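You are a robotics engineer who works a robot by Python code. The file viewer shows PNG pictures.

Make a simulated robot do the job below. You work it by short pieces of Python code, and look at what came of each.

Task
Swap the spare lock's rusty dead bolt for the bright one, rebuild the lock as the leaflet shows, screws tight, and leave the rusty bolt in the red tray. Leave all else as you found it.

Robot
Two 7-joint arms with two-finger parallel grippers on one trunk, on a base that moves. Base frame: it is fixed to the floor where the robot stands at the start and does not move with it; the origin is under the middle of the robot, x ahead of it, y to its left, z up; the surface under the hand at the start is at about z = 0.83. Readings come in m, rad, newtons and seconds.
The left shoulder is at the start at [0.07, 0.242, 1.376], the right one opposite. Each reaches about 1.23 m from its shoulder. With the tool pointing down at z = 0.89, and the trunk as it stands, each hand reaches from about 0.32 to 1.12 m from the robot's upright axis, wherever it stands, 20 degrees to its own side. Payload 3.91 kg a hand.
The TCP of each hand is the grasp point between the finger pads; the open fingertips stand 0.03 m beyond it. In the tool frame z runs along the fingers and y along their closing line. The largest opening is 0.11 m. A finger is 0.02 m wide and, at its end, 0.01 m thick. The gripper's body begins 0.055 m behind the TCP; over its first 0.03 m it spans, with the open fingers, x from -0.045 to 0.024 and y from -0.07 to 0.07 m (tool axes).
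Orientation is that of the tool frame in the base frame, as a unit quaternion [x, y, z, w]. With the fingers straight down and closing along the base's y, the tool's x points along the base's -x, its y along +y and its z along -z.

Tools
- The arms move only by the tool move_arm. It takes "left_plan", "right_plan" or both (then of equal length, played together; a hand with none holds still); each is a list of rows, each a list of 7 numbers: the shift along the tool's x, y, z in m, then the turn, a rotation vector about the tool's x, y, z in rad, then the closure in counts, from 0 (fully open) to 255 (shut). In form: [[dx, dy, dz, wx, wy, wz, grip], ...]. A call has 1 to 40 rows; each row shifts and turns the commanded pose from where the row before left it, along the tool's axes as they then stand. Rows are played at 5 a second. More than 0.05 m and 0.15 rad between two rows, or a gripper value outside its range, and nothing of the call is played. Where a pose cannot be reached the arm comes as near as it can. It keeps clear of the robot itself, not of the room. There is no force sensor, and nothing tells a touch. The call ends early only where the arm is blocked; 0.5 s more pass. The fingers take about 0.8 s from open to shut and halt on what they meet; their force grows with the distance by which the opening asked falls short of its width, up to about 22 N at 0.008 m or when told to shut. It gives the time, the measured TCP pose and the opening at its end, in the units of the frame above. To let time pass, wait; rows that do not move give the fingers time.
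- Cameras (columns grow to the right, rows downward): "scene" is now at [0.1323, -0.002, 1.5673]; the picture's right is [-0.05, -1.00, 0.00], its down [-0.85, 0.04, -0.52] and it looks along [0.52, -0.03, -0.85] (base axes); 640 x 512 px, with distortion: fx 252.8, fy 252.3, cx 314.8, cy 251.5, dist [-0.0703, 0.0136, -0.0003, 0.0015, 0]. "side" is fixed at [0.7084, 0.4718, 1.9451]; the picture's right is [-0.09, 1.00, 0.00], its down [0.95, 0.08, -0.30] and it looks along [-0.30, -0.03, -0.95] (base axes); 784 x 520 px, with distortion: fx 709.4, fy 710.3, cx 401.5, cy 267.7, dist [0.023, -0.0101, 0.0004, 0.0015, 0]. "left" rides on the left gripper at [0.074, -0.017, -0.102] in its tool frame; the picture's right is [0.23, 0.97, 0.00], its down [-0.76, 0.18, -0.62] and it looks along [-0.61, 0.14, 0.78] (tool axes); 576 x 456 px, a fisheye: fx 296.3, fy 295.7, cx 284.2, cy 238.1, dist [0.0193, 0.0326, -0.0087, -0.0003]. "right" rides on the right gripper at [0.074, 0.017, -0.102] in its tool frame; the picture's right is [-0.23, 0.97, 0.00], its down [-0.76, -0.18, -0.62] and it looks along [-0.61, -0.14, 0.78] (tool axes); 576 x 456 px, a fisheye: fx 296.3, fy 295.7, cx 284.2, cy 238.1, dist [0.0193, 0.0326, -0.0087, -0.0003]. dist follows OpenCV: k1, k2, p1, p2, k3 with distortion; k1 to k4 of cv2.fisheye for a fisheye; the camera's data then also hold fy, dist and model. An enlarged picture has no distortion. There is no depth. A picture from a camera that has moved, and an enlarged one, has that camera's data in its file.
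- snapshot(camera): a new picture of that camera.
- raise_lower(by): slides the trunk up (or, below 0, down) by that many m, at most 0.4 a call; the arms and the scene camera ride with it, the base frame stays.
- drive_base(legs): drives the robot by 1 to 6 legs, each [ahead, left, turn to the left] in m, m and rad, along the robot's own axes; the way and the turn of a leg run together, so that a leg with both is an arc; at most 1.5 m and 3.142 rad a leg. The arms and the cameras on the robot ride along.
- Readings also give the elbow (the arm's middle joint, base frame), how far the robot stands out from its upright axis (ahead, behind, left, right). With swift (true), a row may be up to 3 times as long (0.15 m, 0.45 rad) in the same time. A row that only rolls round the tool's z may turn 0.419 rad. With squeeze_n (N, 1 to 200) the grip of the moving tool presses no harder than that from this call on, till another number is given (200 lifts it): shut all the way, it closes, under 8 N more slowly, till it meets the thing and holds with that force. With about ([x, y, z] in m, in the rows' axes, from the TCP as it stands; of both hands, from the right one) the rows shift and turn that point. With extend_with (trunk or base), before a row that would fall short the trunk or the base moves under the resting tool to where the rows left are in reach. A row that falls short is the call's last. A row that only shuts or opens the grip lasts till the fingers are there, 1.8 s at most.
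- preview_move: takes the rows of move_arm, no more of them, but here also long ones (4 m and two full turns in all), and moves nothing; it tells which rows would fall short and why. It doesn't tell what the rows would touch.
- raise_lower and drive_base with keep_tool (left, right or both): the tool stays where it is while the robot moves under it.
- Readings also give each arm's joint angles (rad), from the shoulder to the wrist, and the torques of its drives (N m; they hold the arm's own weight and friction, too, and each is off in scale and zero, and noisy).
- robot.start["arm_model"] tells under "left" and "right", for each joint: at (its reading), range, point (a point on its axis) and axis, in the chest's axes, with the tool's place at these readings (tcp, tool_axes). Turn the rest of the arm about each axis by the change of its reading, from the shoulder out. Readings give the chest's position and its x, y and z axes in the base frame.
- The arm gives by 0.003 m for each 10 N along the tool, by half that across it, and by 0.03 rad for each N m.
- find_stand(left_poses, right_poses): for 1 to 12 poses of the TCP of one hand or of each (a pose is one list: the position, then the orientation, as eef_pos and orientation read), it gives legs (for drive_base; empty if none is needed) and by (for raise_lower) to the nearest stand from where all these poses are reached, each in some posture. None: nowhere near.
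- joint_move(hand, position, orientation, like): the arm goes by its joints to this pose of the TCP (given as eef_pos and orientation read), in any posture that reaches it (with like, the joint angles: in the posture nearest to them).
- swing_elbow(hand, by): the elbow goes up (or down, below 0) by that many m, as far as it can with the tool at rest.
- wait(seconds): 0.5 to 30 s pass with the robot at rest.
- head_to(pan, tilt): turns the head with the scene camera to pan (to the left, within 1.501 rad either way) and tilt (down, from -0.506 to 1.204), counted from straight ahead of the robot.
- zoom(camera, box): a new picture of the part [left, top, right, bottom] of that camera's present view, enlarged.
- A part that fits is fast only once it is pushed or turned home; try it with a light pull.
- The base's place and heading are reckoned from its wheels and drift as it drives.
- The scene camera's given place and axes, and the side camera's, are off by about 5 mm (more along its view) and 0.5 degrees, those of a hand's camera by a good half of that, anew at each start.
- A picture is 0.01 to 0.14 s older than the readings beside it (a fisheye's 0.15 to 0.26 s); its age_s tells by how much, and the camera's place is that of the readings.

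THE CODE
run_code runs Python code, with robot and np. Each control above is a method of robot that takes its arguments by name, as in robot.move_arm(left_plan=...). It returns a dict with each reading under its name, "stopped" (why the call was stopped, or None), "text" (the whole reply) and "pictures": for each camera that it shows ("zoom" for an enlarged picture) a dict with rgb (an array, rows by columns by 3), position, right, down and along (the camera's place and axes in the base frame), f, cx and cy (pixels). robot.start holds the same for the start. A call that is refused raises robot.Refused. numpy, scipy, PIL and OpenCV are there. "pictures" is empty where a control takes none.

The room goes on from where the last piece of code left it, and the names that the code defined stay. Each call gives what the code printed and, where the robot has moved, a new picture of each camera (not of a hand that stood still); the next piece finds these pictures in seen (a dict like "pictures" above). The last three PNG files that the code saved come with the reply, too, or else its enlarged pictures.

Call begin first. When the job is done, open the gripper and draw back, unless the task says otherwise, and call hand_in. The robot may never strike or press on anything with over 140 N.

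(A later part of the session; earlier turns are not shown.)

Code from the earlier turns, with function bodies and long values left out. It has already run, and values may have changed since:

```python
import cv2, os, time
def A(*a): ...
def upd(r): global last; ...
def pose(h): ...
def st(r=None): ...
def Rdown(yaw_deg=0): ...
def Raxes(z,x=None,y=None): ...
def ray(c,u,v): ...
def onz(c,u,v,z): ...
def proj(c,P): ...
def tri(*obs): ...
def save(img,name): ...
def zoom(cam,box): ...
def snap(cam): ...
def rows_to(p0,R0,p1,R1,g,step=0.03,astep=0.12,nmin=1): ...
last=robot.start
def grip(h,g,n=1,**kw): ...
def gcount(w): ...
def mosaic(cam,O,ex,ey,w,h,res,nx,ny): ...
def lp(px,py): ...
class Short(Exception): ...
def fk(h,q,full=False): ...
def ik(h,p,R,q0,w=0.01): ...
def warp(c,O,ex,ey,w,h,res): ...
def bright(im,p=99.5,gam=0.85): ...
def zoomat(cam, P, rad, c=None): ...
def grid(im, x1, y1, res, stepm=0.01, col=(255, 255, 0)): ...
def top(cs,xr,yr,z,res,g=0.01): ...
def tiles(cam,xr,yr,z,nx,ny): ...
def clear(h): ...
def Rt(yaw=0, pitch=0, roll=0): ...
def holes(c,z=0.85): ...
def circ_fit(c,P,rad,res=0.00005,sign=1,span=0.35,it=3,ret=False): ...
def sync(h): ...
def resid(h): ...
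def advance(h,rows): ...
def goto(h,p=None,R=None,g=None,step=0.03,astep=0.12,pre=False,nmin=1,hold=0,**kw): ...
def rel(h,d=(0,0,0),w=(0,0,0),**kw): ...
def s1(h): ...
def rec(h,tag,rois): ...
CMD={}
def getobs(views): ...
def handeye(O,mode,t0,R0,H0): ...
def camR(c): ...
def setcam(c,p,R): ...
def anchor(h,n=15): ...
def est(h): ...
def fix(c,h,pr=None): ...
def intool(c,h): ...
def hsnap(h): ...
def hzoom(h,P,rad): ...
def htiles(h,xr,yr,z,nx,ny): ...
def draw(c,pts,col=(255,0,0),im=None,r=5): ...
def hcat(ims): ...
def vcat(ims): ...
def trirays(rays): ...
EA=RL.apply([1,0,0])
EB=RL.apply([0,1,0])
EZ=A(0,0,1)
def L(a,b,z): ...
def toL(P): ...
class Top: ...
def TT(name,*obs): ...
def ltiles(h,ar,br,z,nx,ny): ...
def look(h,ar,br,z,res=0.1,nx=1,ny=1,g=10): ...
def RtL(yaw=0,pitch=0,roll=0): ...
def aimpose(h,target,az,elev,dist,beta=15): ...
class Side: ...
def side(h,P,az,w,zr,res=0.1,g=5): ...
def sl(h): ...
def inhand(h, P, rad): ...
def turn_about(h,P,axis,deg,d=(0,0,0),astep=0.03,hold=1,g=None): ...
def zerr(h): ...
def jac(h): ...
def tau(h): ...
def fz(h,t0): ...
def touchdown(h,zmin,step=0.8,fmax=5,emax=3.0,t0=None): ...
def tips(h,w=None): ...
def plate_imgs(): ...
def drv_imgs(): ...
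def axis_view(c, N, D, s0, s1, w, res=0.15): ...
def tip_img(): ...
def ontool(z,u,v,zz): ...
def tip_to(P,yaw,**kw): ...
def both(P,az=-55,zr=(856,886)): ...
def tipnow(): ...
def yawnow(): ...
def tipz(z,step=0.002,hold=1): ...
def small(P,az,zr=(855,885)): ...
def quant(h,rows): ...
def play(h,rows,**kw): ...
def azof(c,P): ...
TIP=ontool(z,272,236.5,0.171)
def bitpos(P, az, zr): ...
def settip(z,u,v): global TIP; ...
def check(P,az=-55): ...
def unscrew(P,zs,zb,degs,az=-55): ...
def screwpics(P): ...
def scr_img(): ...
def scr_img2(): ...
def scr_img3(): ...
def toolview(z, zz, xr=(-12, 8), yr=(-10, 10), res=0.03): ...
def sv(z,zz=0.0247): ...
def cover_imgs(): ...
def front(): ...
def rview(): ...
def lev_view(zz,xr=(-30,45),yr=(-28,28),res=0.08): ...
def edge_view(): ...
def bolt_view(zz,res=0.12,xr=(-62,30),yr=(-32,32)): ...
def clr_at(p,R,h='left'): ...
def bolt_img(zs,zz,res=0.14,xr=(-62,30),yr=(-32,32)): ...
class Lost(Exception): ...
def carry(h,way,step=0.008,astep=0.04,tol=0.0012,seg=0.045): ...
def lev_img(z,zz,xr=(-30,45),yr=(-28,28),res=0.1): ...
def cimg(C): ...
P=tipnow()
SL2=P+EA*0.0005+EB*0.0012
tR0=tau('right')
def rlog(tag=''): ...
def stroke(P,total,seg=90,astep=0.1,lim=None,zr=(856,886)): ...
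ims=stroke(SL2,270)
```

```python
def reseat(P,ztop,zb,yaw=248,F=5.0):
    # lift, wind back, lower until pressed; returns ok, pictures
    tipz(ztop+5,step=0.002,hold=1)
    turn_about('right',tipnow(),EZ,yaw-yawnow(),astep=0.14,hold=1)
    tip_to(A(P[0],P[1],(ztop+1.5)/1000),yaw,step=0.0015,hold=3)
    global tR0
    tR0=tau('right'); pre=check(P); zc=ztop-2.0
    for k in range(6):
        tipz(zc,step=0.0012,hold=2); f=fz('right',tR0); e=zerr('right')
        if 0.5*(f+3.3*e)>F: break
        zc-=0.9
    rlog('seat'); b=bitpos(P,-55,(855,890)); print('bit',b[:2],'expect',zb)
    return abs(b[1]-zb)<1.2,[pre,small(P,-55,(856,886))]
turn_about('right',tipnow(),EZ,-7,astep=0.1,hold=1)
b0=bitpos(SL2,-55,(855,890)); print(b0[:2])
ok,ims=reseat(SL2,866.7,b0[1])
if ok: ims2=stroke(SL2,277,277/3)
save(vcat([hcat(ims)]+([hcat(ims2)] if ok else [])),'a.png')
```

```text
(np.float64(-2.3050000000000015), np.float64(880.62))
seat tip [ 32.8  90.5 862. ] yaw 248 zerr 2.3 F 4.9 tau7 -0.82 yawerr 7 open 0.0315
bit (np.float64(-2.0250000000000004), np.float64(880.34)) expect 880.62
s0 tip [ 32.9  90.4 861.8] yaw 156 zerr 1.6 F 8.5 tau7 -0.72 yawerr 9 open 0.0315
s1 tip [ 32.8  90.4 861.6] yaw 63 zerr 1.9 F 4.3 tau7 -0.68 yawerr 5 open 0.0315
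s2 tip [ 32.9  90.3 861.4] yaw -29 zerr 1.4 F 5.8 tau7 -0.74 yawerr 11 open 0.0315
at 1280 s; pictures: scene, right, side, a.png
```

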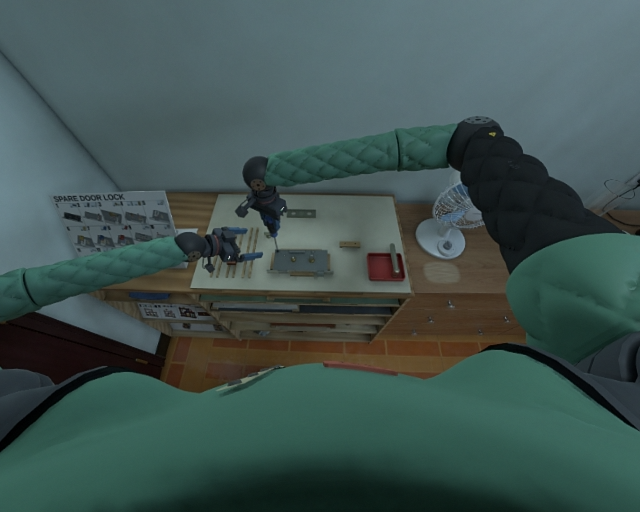

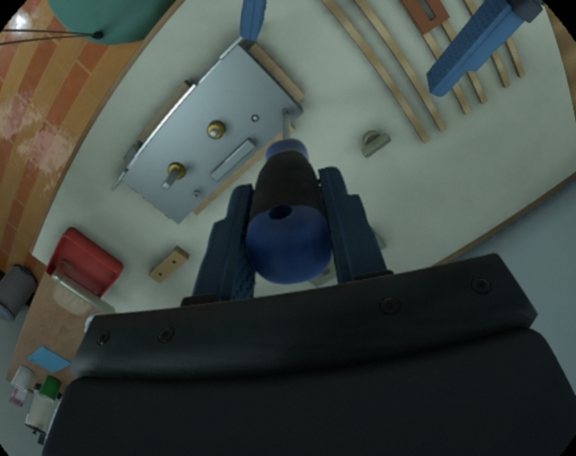

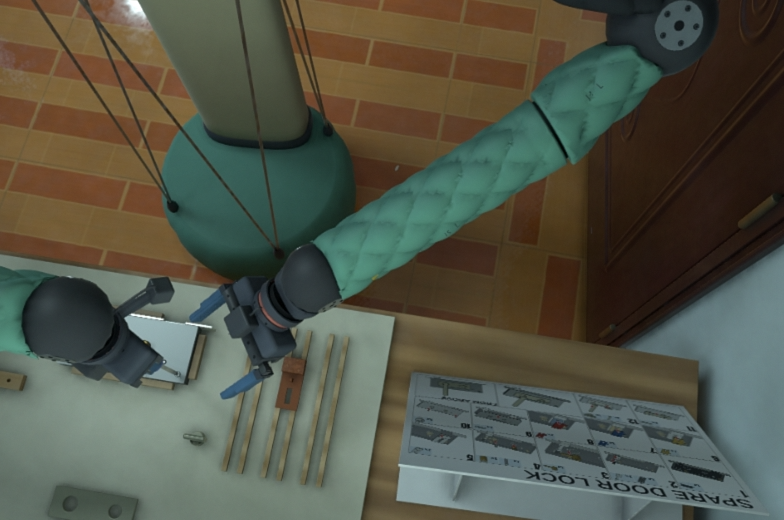

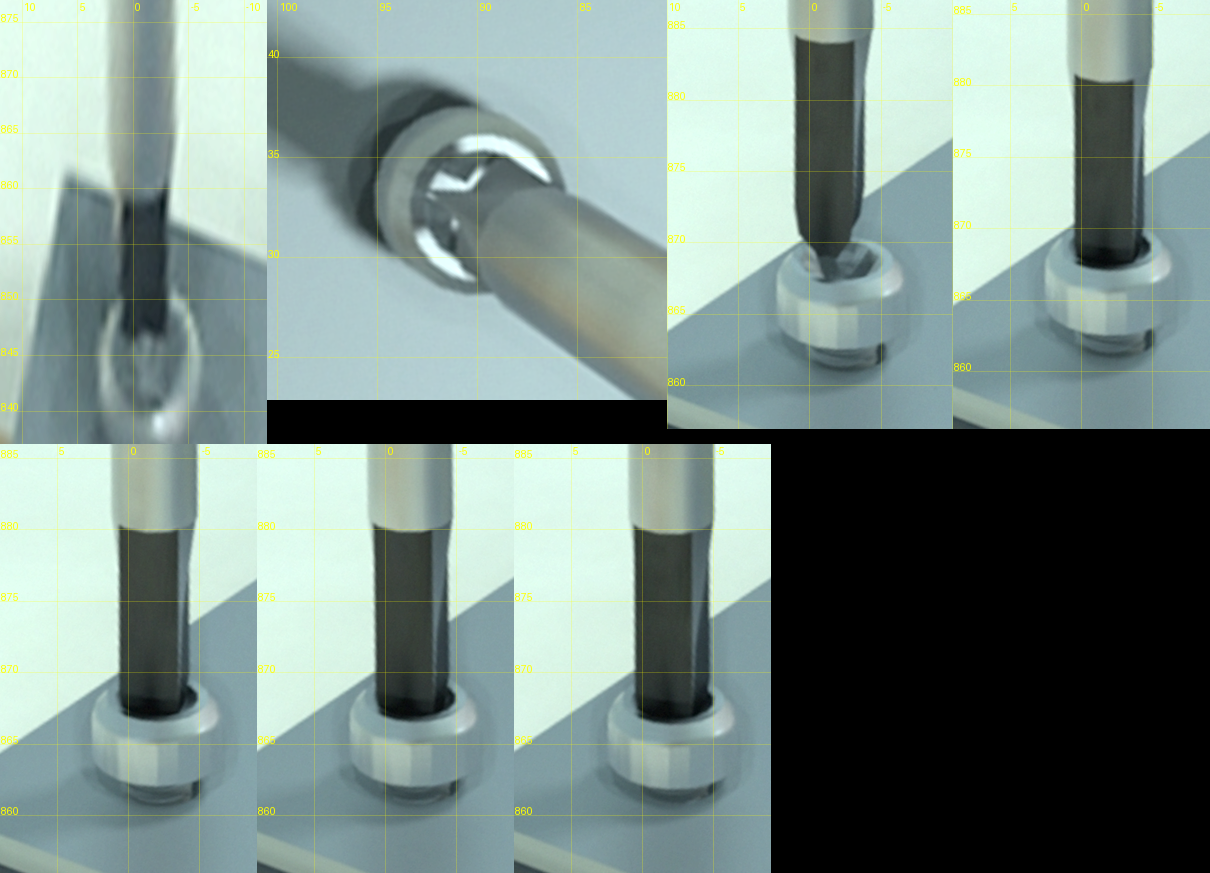

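```python
def stroke(P,total,seg=90,astep=0.1,lim=0.22,zr=(856,886),base=-0.73):
    ims=[]; n=int(round(total/seg)); hit=False
    for k in range(n):
        turn_about('right',tipnow(),EZ,-seg,d=(0,0,-0.0008*seg/360),astep=astep,hold=1); rlog('s%d'%k)
        if seg>45 or k%2==1 or k==n-1: ims.append(small(P,-55,zr))
        if abs(tau('right')[6]-base)>lim: print('torque limit'); hit=True; ims.append(small(P,-55,zr)); break
    return ims,hit
rows=[]; ztop=866.1
for i in range(2):
    b0=bitpos(SL2,-55,(855,890))
    ok,ims=reseat(SL2,ztop,b0[1]); ztop-=0.6
    if not ok: rows.append(hcat(ims)); break
    ims2,hit=stroke(SL2,277,277/6)
    rows.append(hcat([ims[0][:,-286:],ims[1]]+ims2))
    if hit: break
save(vcat(rows),'a.png')
```

```text
seat tip [ 32.8  90.5 861.4] yaw 248 zerr 2.1 F 3.7 tau7 -0.74 yawerr 7 open 0.0315
bit (np.float64(-2.0250000000000004), np.float64(879.85)) expect 879.85
s0 tip [ 32.8  90.5 861.3] yaw 202 zerr 1.1 F 2.9 tau7 -0.78 yawerr 5 open 0.0315
s1 tip [ 32.9  90.4 861.2] yaw 156 zerr 1.9 F 4.8 tau7 -0.83 yawerr 5 open 0.0315
s2 tip [ 32.9  90.4 861.1] yaw 109 zerr 1.6 F 1.7 tau7 -0.70 yawerr 8 open 0.0315
s3 tip [ 32.9  90.4 861. ] yaw 63 zerr 2.0 F 5.7 tau7 -0.74 yawerr 12 open 0.0315
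s4 tip [ 32.8  90.4 860.9] yaw 17 zerr 2.0 F 3.2 tau7 -0.71 yawerr 11 open 0.0315
s5 tip [ 32.8  90.3 860.8] yaw -29 zerr 2.3 F 4.8 tau7 -0.77 yawerr 4 open 0.0315
seat tip [ 32.8  90.5 859.9] yaw 248 zerr 2.2 F 6.2 tau7 -0.84 yawerr 7 open 0.0315
bit (np.float64(-1.8850000000000016), np.float64(879.08)) expect 879.15
s0 tip [ 32.8  90.5 859.8] yaw 202 zerr 1.9 F 7.2 tau7 -0.88 yawerr 11 open 0.0315
s1 tip [ 32.8  90.4 859.7] yaw 156 zerr 2.1 F 7.9 tau7 -0.93 yawerr 5 open 0.0315
s2 tip [ 32.8  90.4 859.6] yaw 109 zerr 1.4 F 7.0 tau7 -0.82 yawerr 9 open 0.0315
s3 tip [ 32.8  90.4 859.5] yaw 63 zerr 1.5 F 6.1 tau7 -0.77 yawerr 10 open 0.0315
s4 tip [ 32.8  90.4 859.4] yaw 17 zerr 1.5 F 8.1 tau7 -0.75 yawerr 9 open 0.0315
s5 tip [ 32.8  90.3 859.3] yaw -29 zerr 2.3 F 7.5 tau7 -0.78 yawerr 8 open 0.0315
at 1334 s; pictures: scene, side
```

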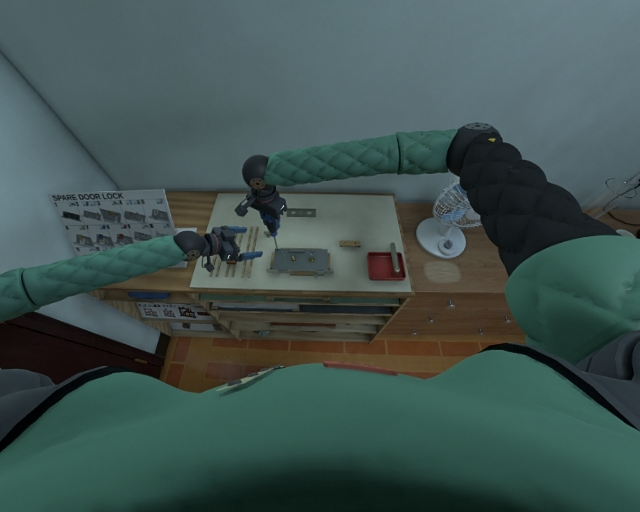

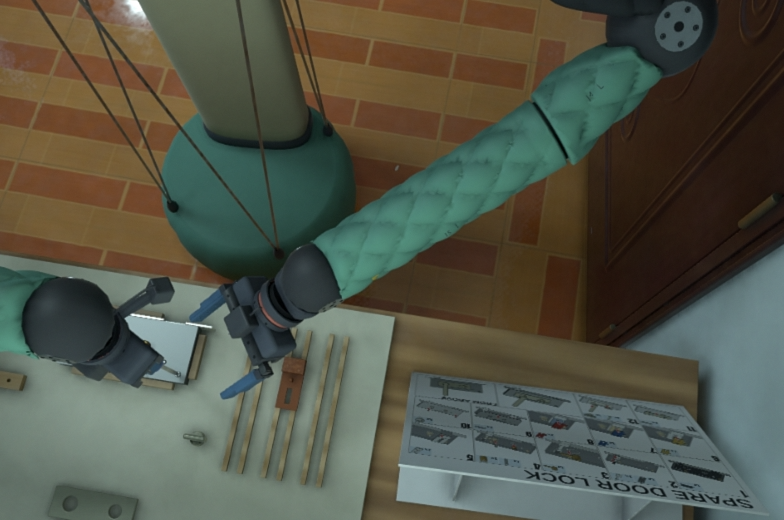

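```python
im=vcat(rows); print(im.shape)
save(cv2.resize(im,None,fx=0.85,fy=0.85,interpolation=cv2.INTER_AREA),'a.png')
save(side('left',SL2,-55,16,(858,872),0.025,1).im,'b.png')
```

```text
(888, 2085, 3)
at 1334 s; pictures: a.png, b.png
```

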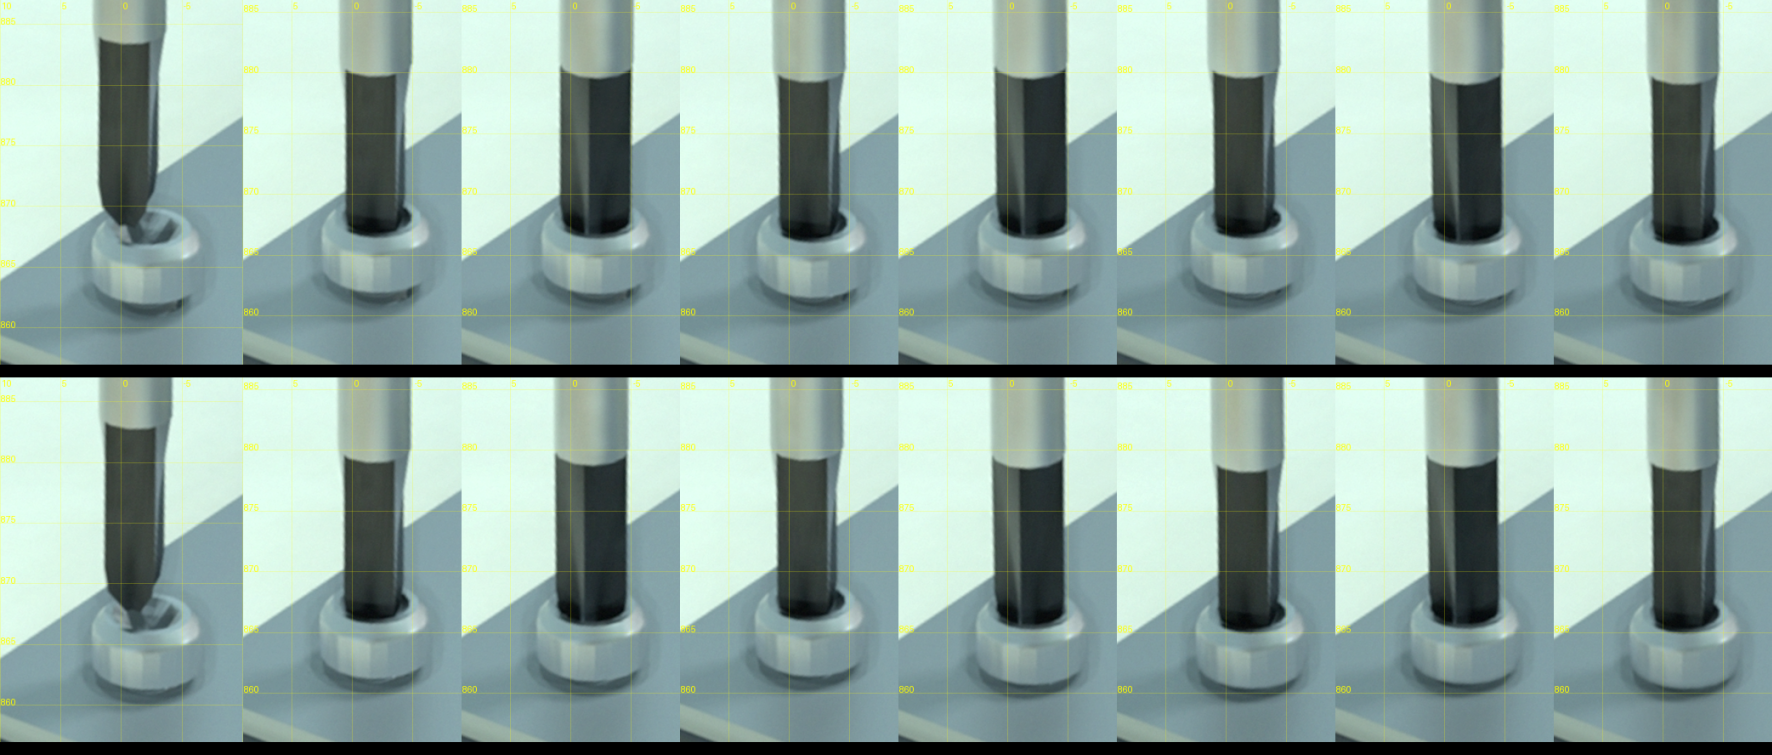

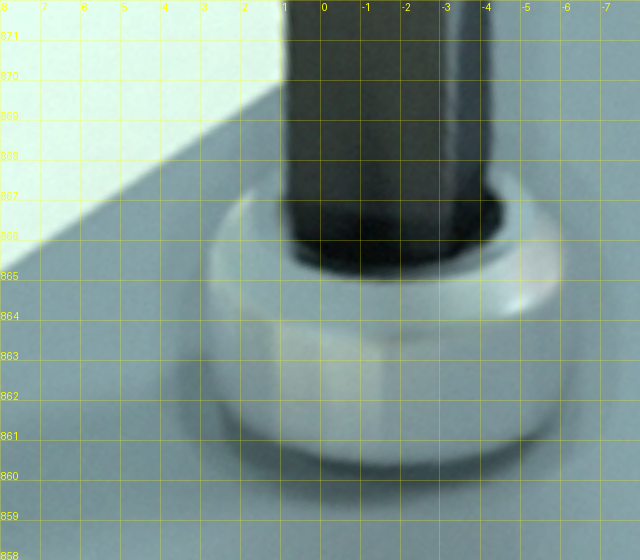

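```python
SL2=SL2+EA*-0.0006+EB*-0.0003
b0=bitpos(SL2,-55,(855,890))
ok,ims=reseat(SL2,864.4,b0[1],F=9)
def tighten(P,maxdeg=277,seg=20,lim=0.25):
    global tR0
    base=tau('right')[6]; ims=[]; done=0; hist=[base]
    while done<maxdeg-1:
        s=min(seg,maxdeg-done)
        turn_about('right',tipnow(),EZ,-s,d=(0,0,-0.0008*s/360),astep=0.09,hold=1); done+=s; rlog('%d'%done)
        t=tau('right')[6]; ims.append(small(P,-55,(858,882)))
        if abs(t-np.median(hist))>lim: print('torque',t-np.median(hist)); return ims,True
        hist.append(t)
    return ims,False
if ok:
    ims2,hit=tighten(SL2)
    save(vcat([hcat(ims),hcat(ims2[:7])]+([hcat(ims2[7:])] if len(ims2)>7 else [])),'a.png')
else: save(hcat(ims),'a.png')
```

```text
seat tip [ 32.2  90.2 861.5] yaw 248 zerr 3.7 F 10.0 tau7 -0.66 yawerr 8 open 0.0315
bit (np.float64(-0.4150000000000009), np.float64(880.83)) expect 878.45
at 1347 s; pictures: scene, right, side, a.png
```

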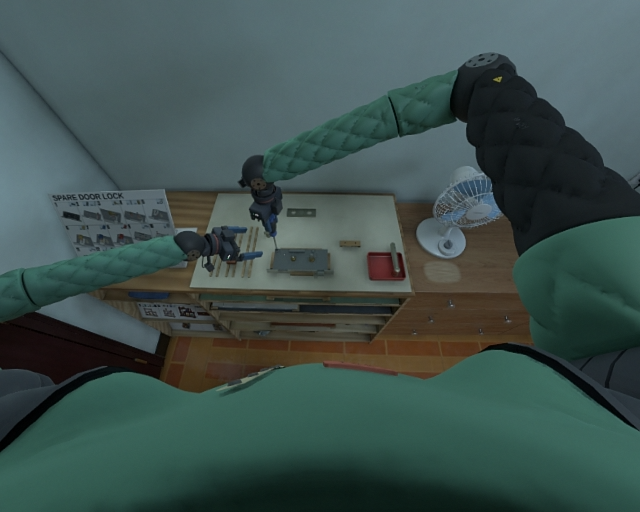

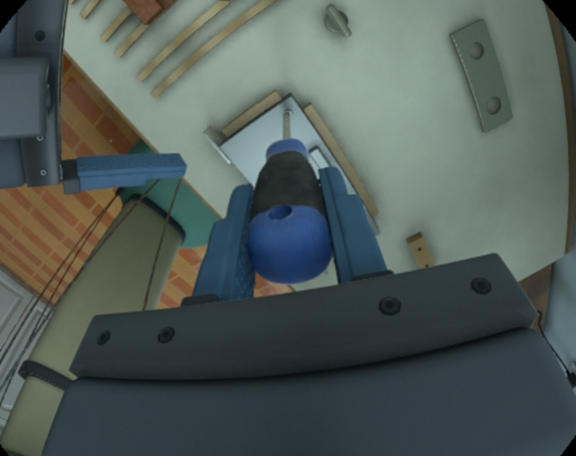

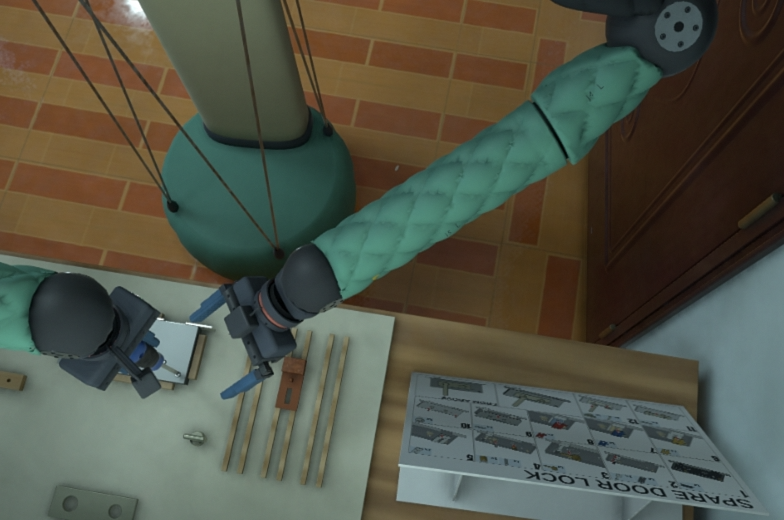

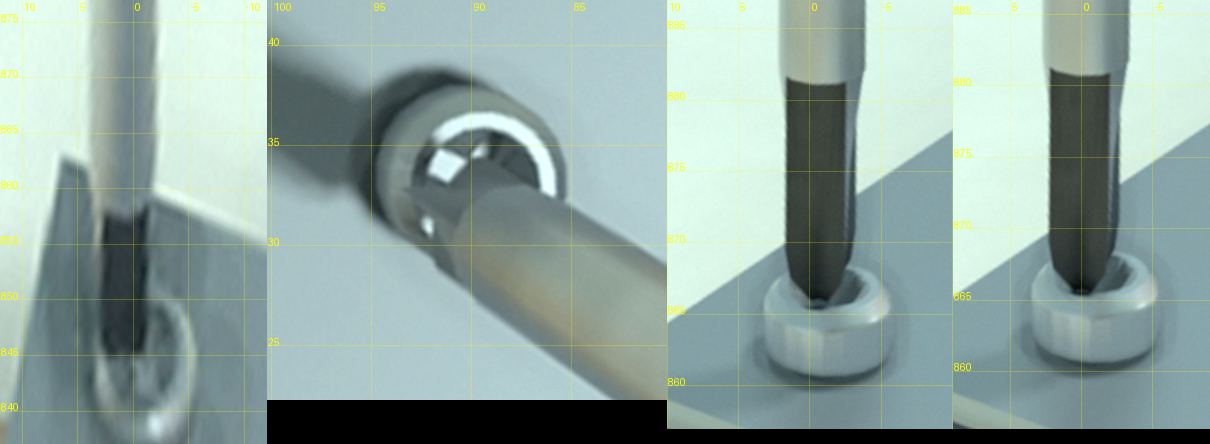

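```python
tipz(869,hold=2)
SL2=SL2+EA*0.0006+EB*-0.0018
tip_to(A(SL2[0],SL2[1],0.869),248,step=0.001,hold=2)
tipz(866.6,step=0.001,hold=3); rlog()
zt3=tip_img()
save(hcat([check(SL2),bright(zt3['rgb'])]),'a.png')
```

```text
tip [ 32.9  88.4 866.6] yaw 248 zerr 0.1 F -1.3 tau7 -0.78 yawerr 8 open 0.0315
at 1350 s; pictures: scene, side, a.png
```

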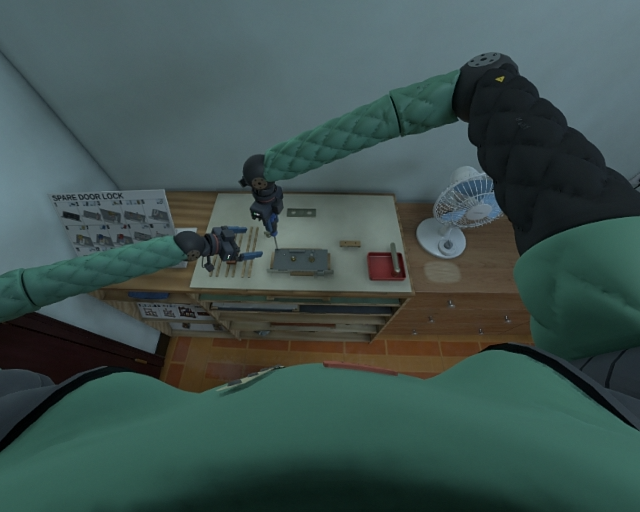

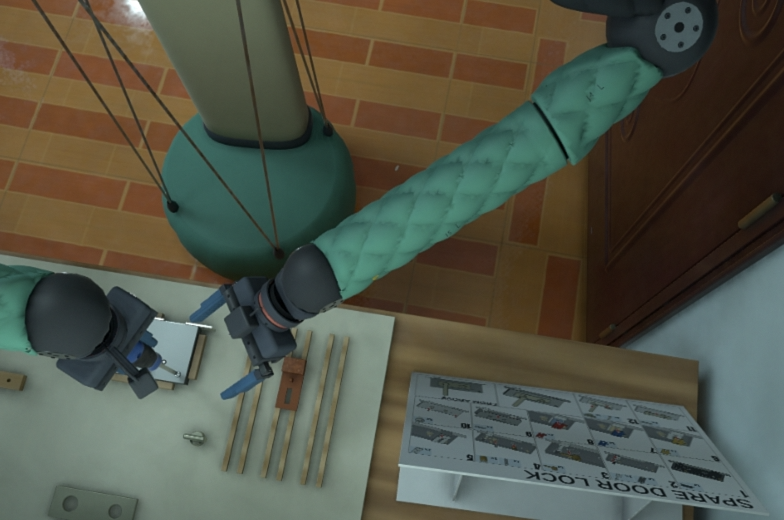

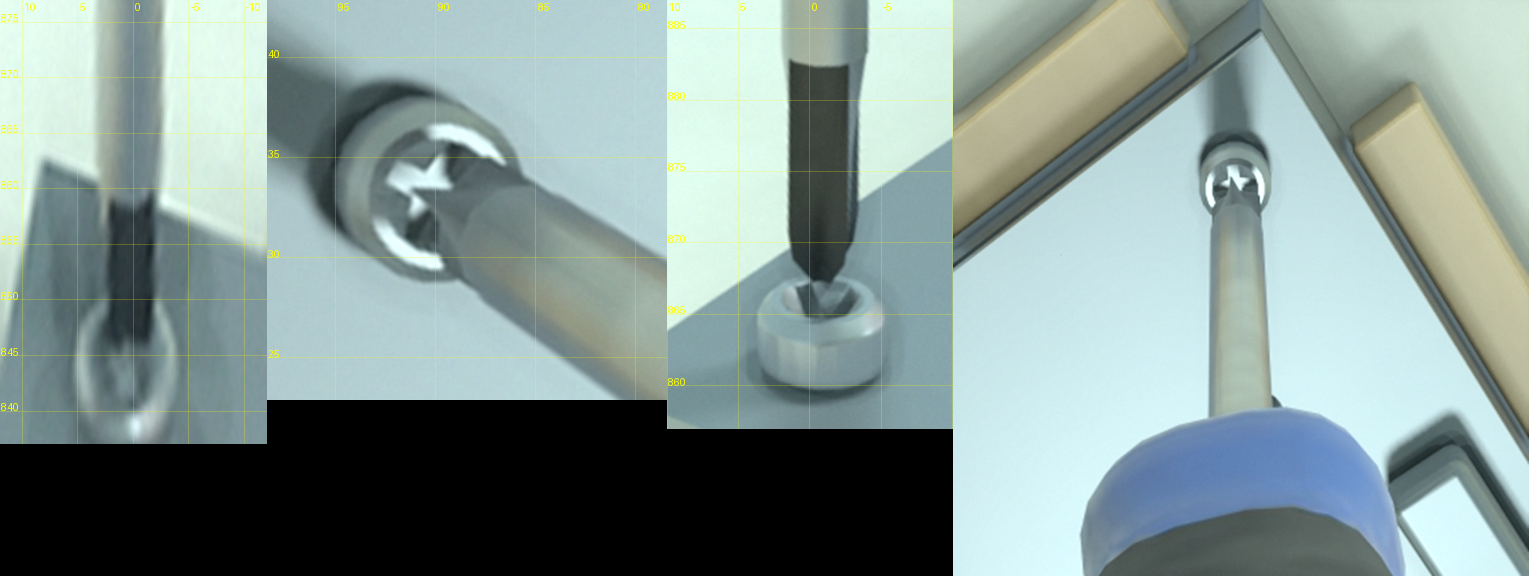

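```python
TIP[:2]=[0.0035,0.0002]
SL2=tipnow(); SL2[2]=0.865; tR0=tau('right')
def seat(P,z0,zb,F=9):
    zc=z0
    for k in range(7):
        tipz(zc,step=0.0012,hold=2); f=fz('right',tR0); e=zerr('right')
        if 0.5*(f+3.3*e)>F: break
        zc-=0.9
    rlog('seat'); b=bitpos(P,-55,(855,890)); print('bit',b[:2],'expect',zb)
    return abs(b[1]-zb)<1.2,[small(P,-55,(856,886))]
ok,ims=seat(SL2,862.0,878.2)
if ok:
    ims2,hit=tighten(SL2)
    save(vcat([hcat(ims+ims2[:6])]+([hcat(ims2[6:13])] if len(ims2)>6 else [])),'a.png')
else: save(hcat(ims),'a.png')
```

```text
seat tip [ 33.4  90.  858.4] yaw 248 zerr 2.9 F 10.2 tau7 -0.61 yawerr 8 open 0.0315
bit (np.float64(-1.8500000000000014), np.float64(878.24)) expect 878.2
20 tip [ 33.4  89.9 858.4] yaw 228 zerr 2.8 F 10.1 tau7 -0.75 yawerr 7 open 0.0315
40 tip [ 33.3  89.9 858.4] yaw 208 zerr 3.4 F 9.2 tau7 -0.88 yawerr 7 open 0.0315
60 tip [ 33.3  89.9 858.4] yaw 188 zerr 2.9 F 9.9 tau7 -0.77 yawerr 9 open 0.0315
80 tip [ 33.3  89.9 858.4] yaw 168 zerr 3.5 F 10.2 tau7 -0.77 yawerr 7 open 0.0315
100 tip [ 33.3  89.9 858.4] yaw 148 zerr 3.0 F 10.2 tau7 -0.68 yawerr 11 open 0.0315
120 tip [ 33.3  89.9 858.4] yaw 128 zerr 2.9 F 10.9 tau7 -0.79 yawerr 11 open 0.0315
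140 tip [ 33.2  89.9 858.4] yaw 108 zerr 3.9 F 10.1 tau7 -0.74 yawerr 11 open 0.0315
160 tip [ 33.2  89.9 858.4] yaw 88 zerr 3.9 F 10.4 tau7 -0.70 yawerr 8 open 0.0315
180 tip [ 33.2  89.9 858.4] yaw 68 zerr 2.6 F 6.1 tau7 -0.66 yawerr 6 open 0.0315
200 tip [ 33.2  90.  858.4] yaw 48 zerr 3.3 F 10.5 tau7 -0.80 yawerr 9 open 0.0315
220 tip [ 33.2  90.  858.4] yaw 28 zerr 2.8 F 7.4 tau7 -0.75 yawerr 14 open 0.0315
240 tip [ 33.2  90.  858.4] yaw 8 zerr 3.2 F 7.3 tau7 -0.65 yawerr 10 open 0.0315
260 tip [ 33.3  90.  858.4] yaw -12 zerr 2.7 F 8.4 tau7 -0.75 yawerr 12 open 0.0315
277 tip [ 33.3  90.1 858.4] yaw -29 zerr 2.0 F 8.5 tau7 -0.82 yawerr 17 open 0.0315
at 1371 s; pictures: scene, right, side, a.png
```

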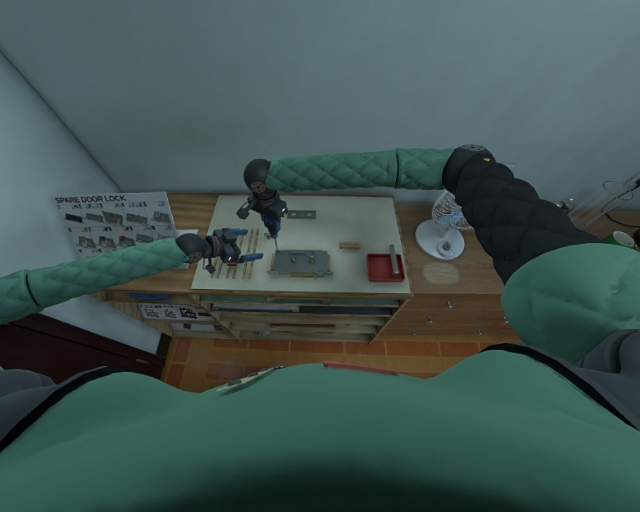

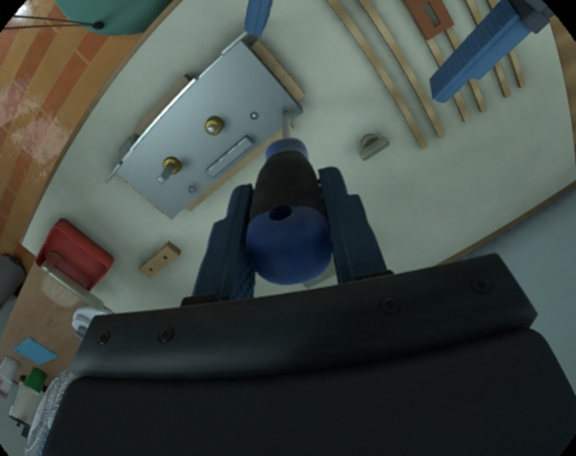

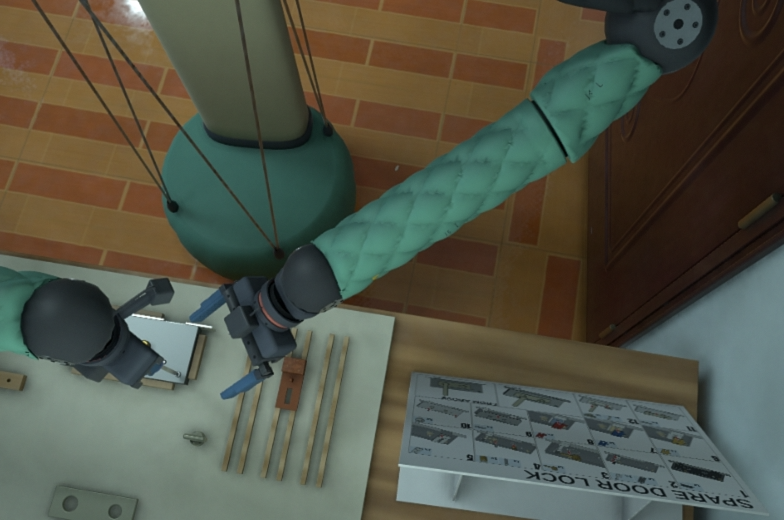

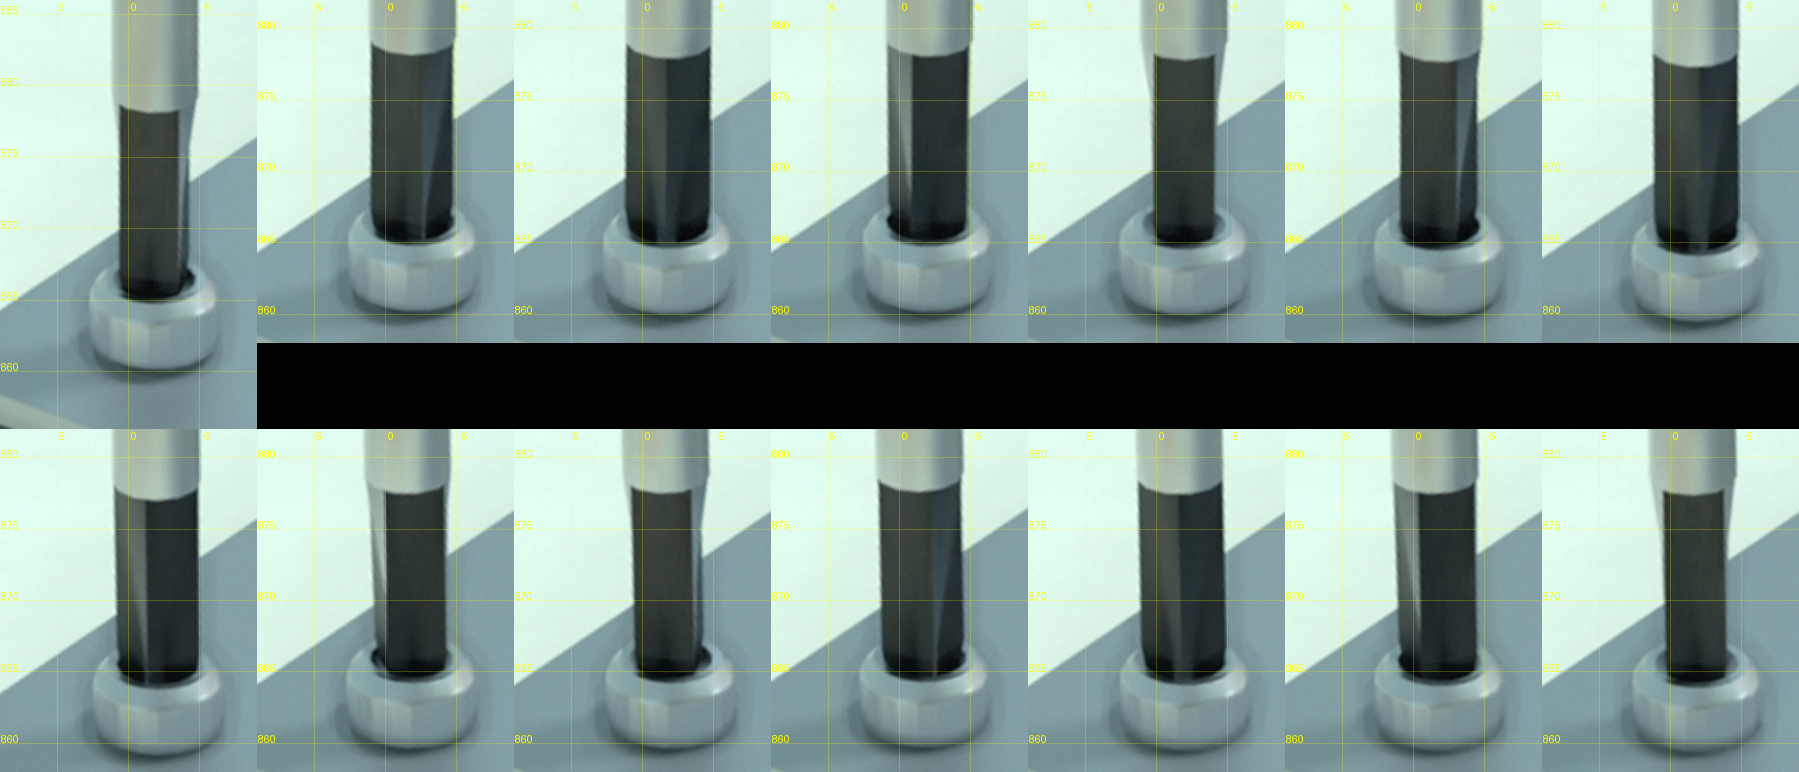

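```python
c0=side('left',SL2,-55,16,(857,871),0.025,1).im
tipz(857.8,hold=1)
for k in range(3):
    turn_about('right',tipnow(),EZ,-12,astep=0.07,hold=2); rlog(); print('   ',tau('right'))
c1=side('left',SL2,-55,16,(857,871),0.025,1).im
save(hcat([c0,c1]),'a.png'); sl('right')
```

```text
tip [ 33.3  90.1 857.8] yaw -41 zerr 3.9 F 9.1 tau7 -0.85 yawerr 11 open 0.0315
    [37.43 -2.64 15.88  5.33  0.11  0.39 -0.85]
 tip [ 33.3  90.2 857.8] yaw -53 zerr 3.4 F 10.7 tau7 -0.64 yawerr 12 open 0.0315
    [35.55 -3.47 15.69  5.29  0.19  0.22 -0.64]
 tip [ 33.3  90.2 857.8] yaw -65 zerr 3.5 F 10.3 tau7 -0.68 yawerr 11 open 0.0315
    [35.93 -2.93 15.59  6.03  0.21  0.31 -0.68]
right L [  34.6   87.  1039.3] x [-0.424  0.906 -0.   ] z [-0. -0. -1.] err [ 1.  -1.8  3.5] [-8.  2. 11.] open 0.0315 q [ 1.16  0.33 -1.56  1.78  1.16 -1.54  2.66] elb [ 0.47 -0.38  1.28] clr 0.14 t 1374.9
at 1375 s; pictures: scene, right, side, a.png
```

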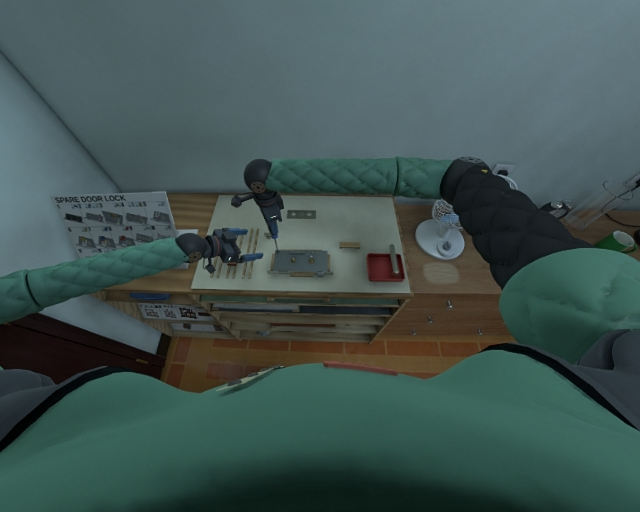

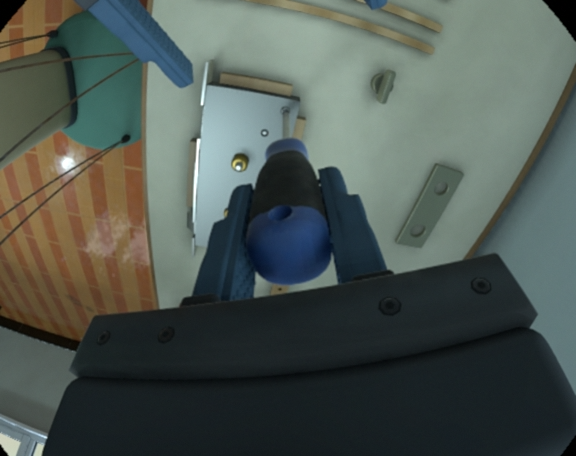

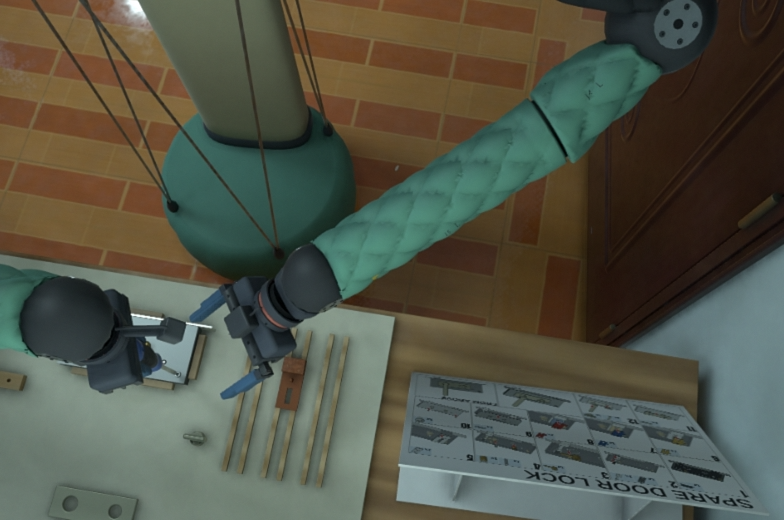

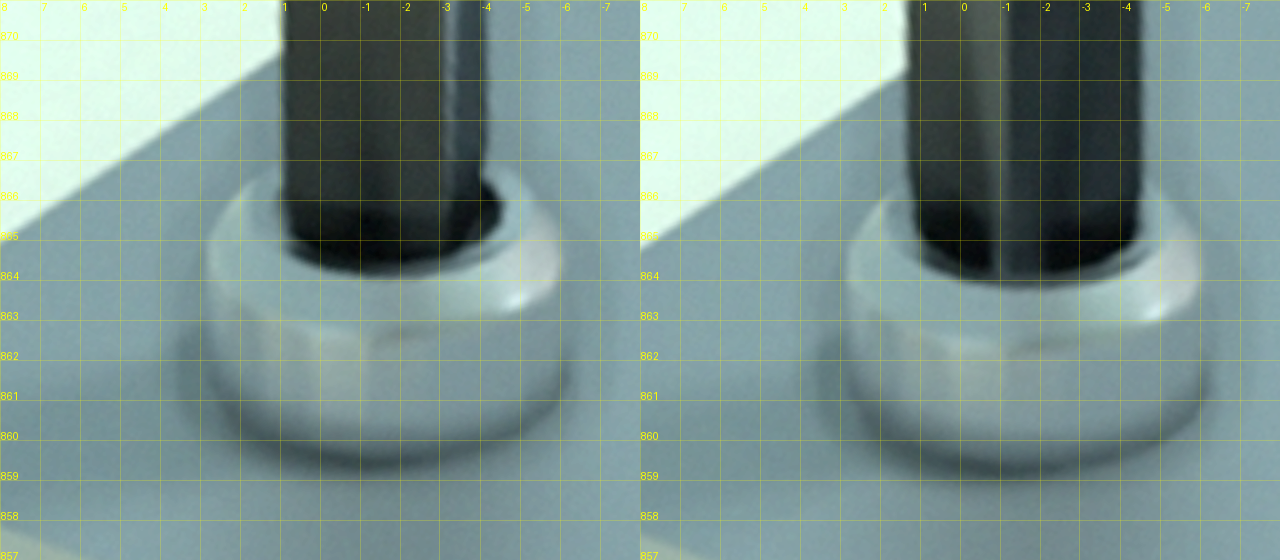

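```python
def windback(P,ztop,yaw):
    global tR0
    tipz(ztop+5,step=0.002,hold=1)
    turn_about('right',tipnow(),EZ,yaw-yawnow(),astep=0.14,hold=1)
    tip_to(A(P[0],P[1],(ztop+2)/1000),yaw,step=0.0015,hold=3); tR0=tau('right'); rlog()
    return hcat([check(P),bright(tip_img()['rgb'])[:430]])
save(windback(SL2,864,212),'a.png')
```

```text
tip [ 33.3  89.9 866. ] yaw 212 zerr 0.1 F -0.0 tau7 -0.71 yawerr 13 open 0.0315
at 1385 s; pictures: scene, right, side, a.png
```

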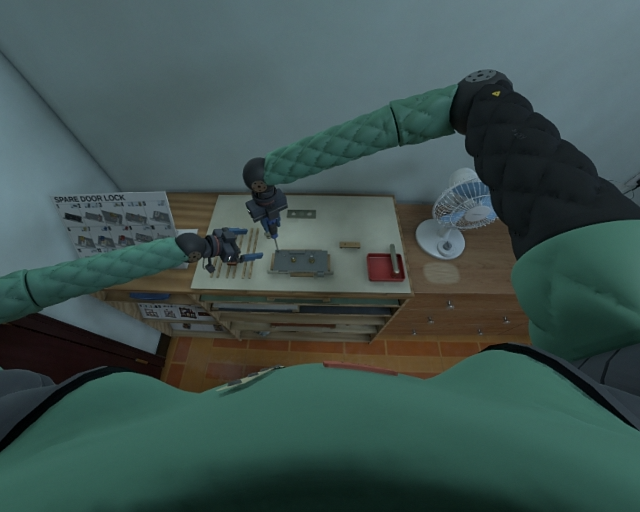

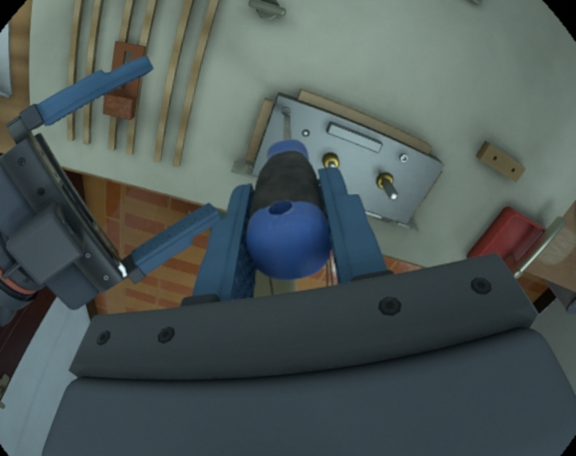

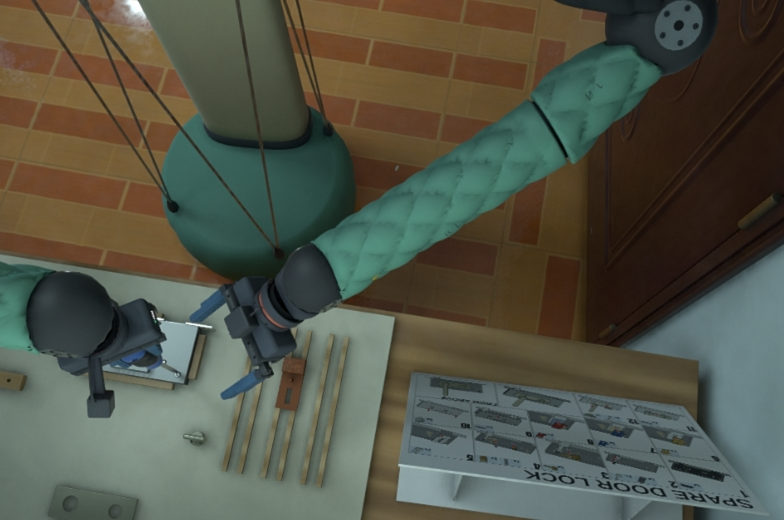

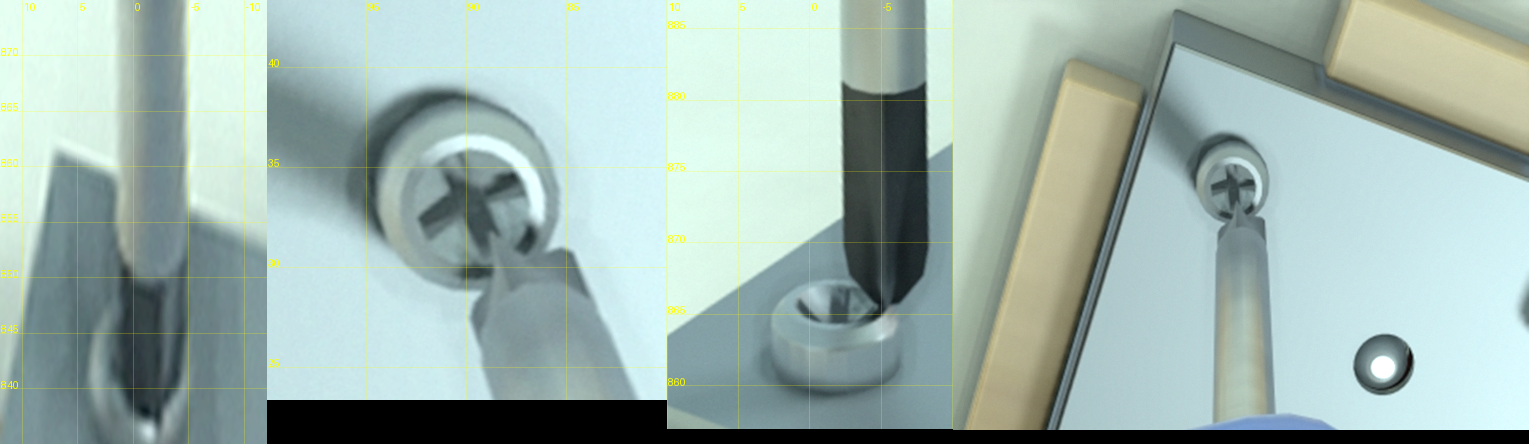

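```python
tipz(870,hold=1)
def retip(da,db,dz=0):
    # the true tip is (da,db,dz) mm from where the model has it
    R=CMD['right'][1]; TIP[:]=TIP+R.inv().apply(EA*da+EB*db+EZ*dz)/1000; print('TIP',(TIP*1000).round(1))
retip(-2.9,-1.4,-1.5)
tip_to(A(SL2[0],SL2[1],0.8685),212,step=0.001,hold=1)
tipz(866,step=0.001,hold=3); tR0=tau('right'); rlog()
save(hcat([check(SL2),bright(tip_img()['rgb'])[:430]]),'a.png')
```

```text
TIP [  0.3  -0.1 183. ]
 tip [ 33.3  89.9 866. ] yaw 212 zerr 0.1 F -0.0 tau7 -0.75 yawerr 13 open 0.0315
at 1388 s; pictures: scene, side, a.png
```

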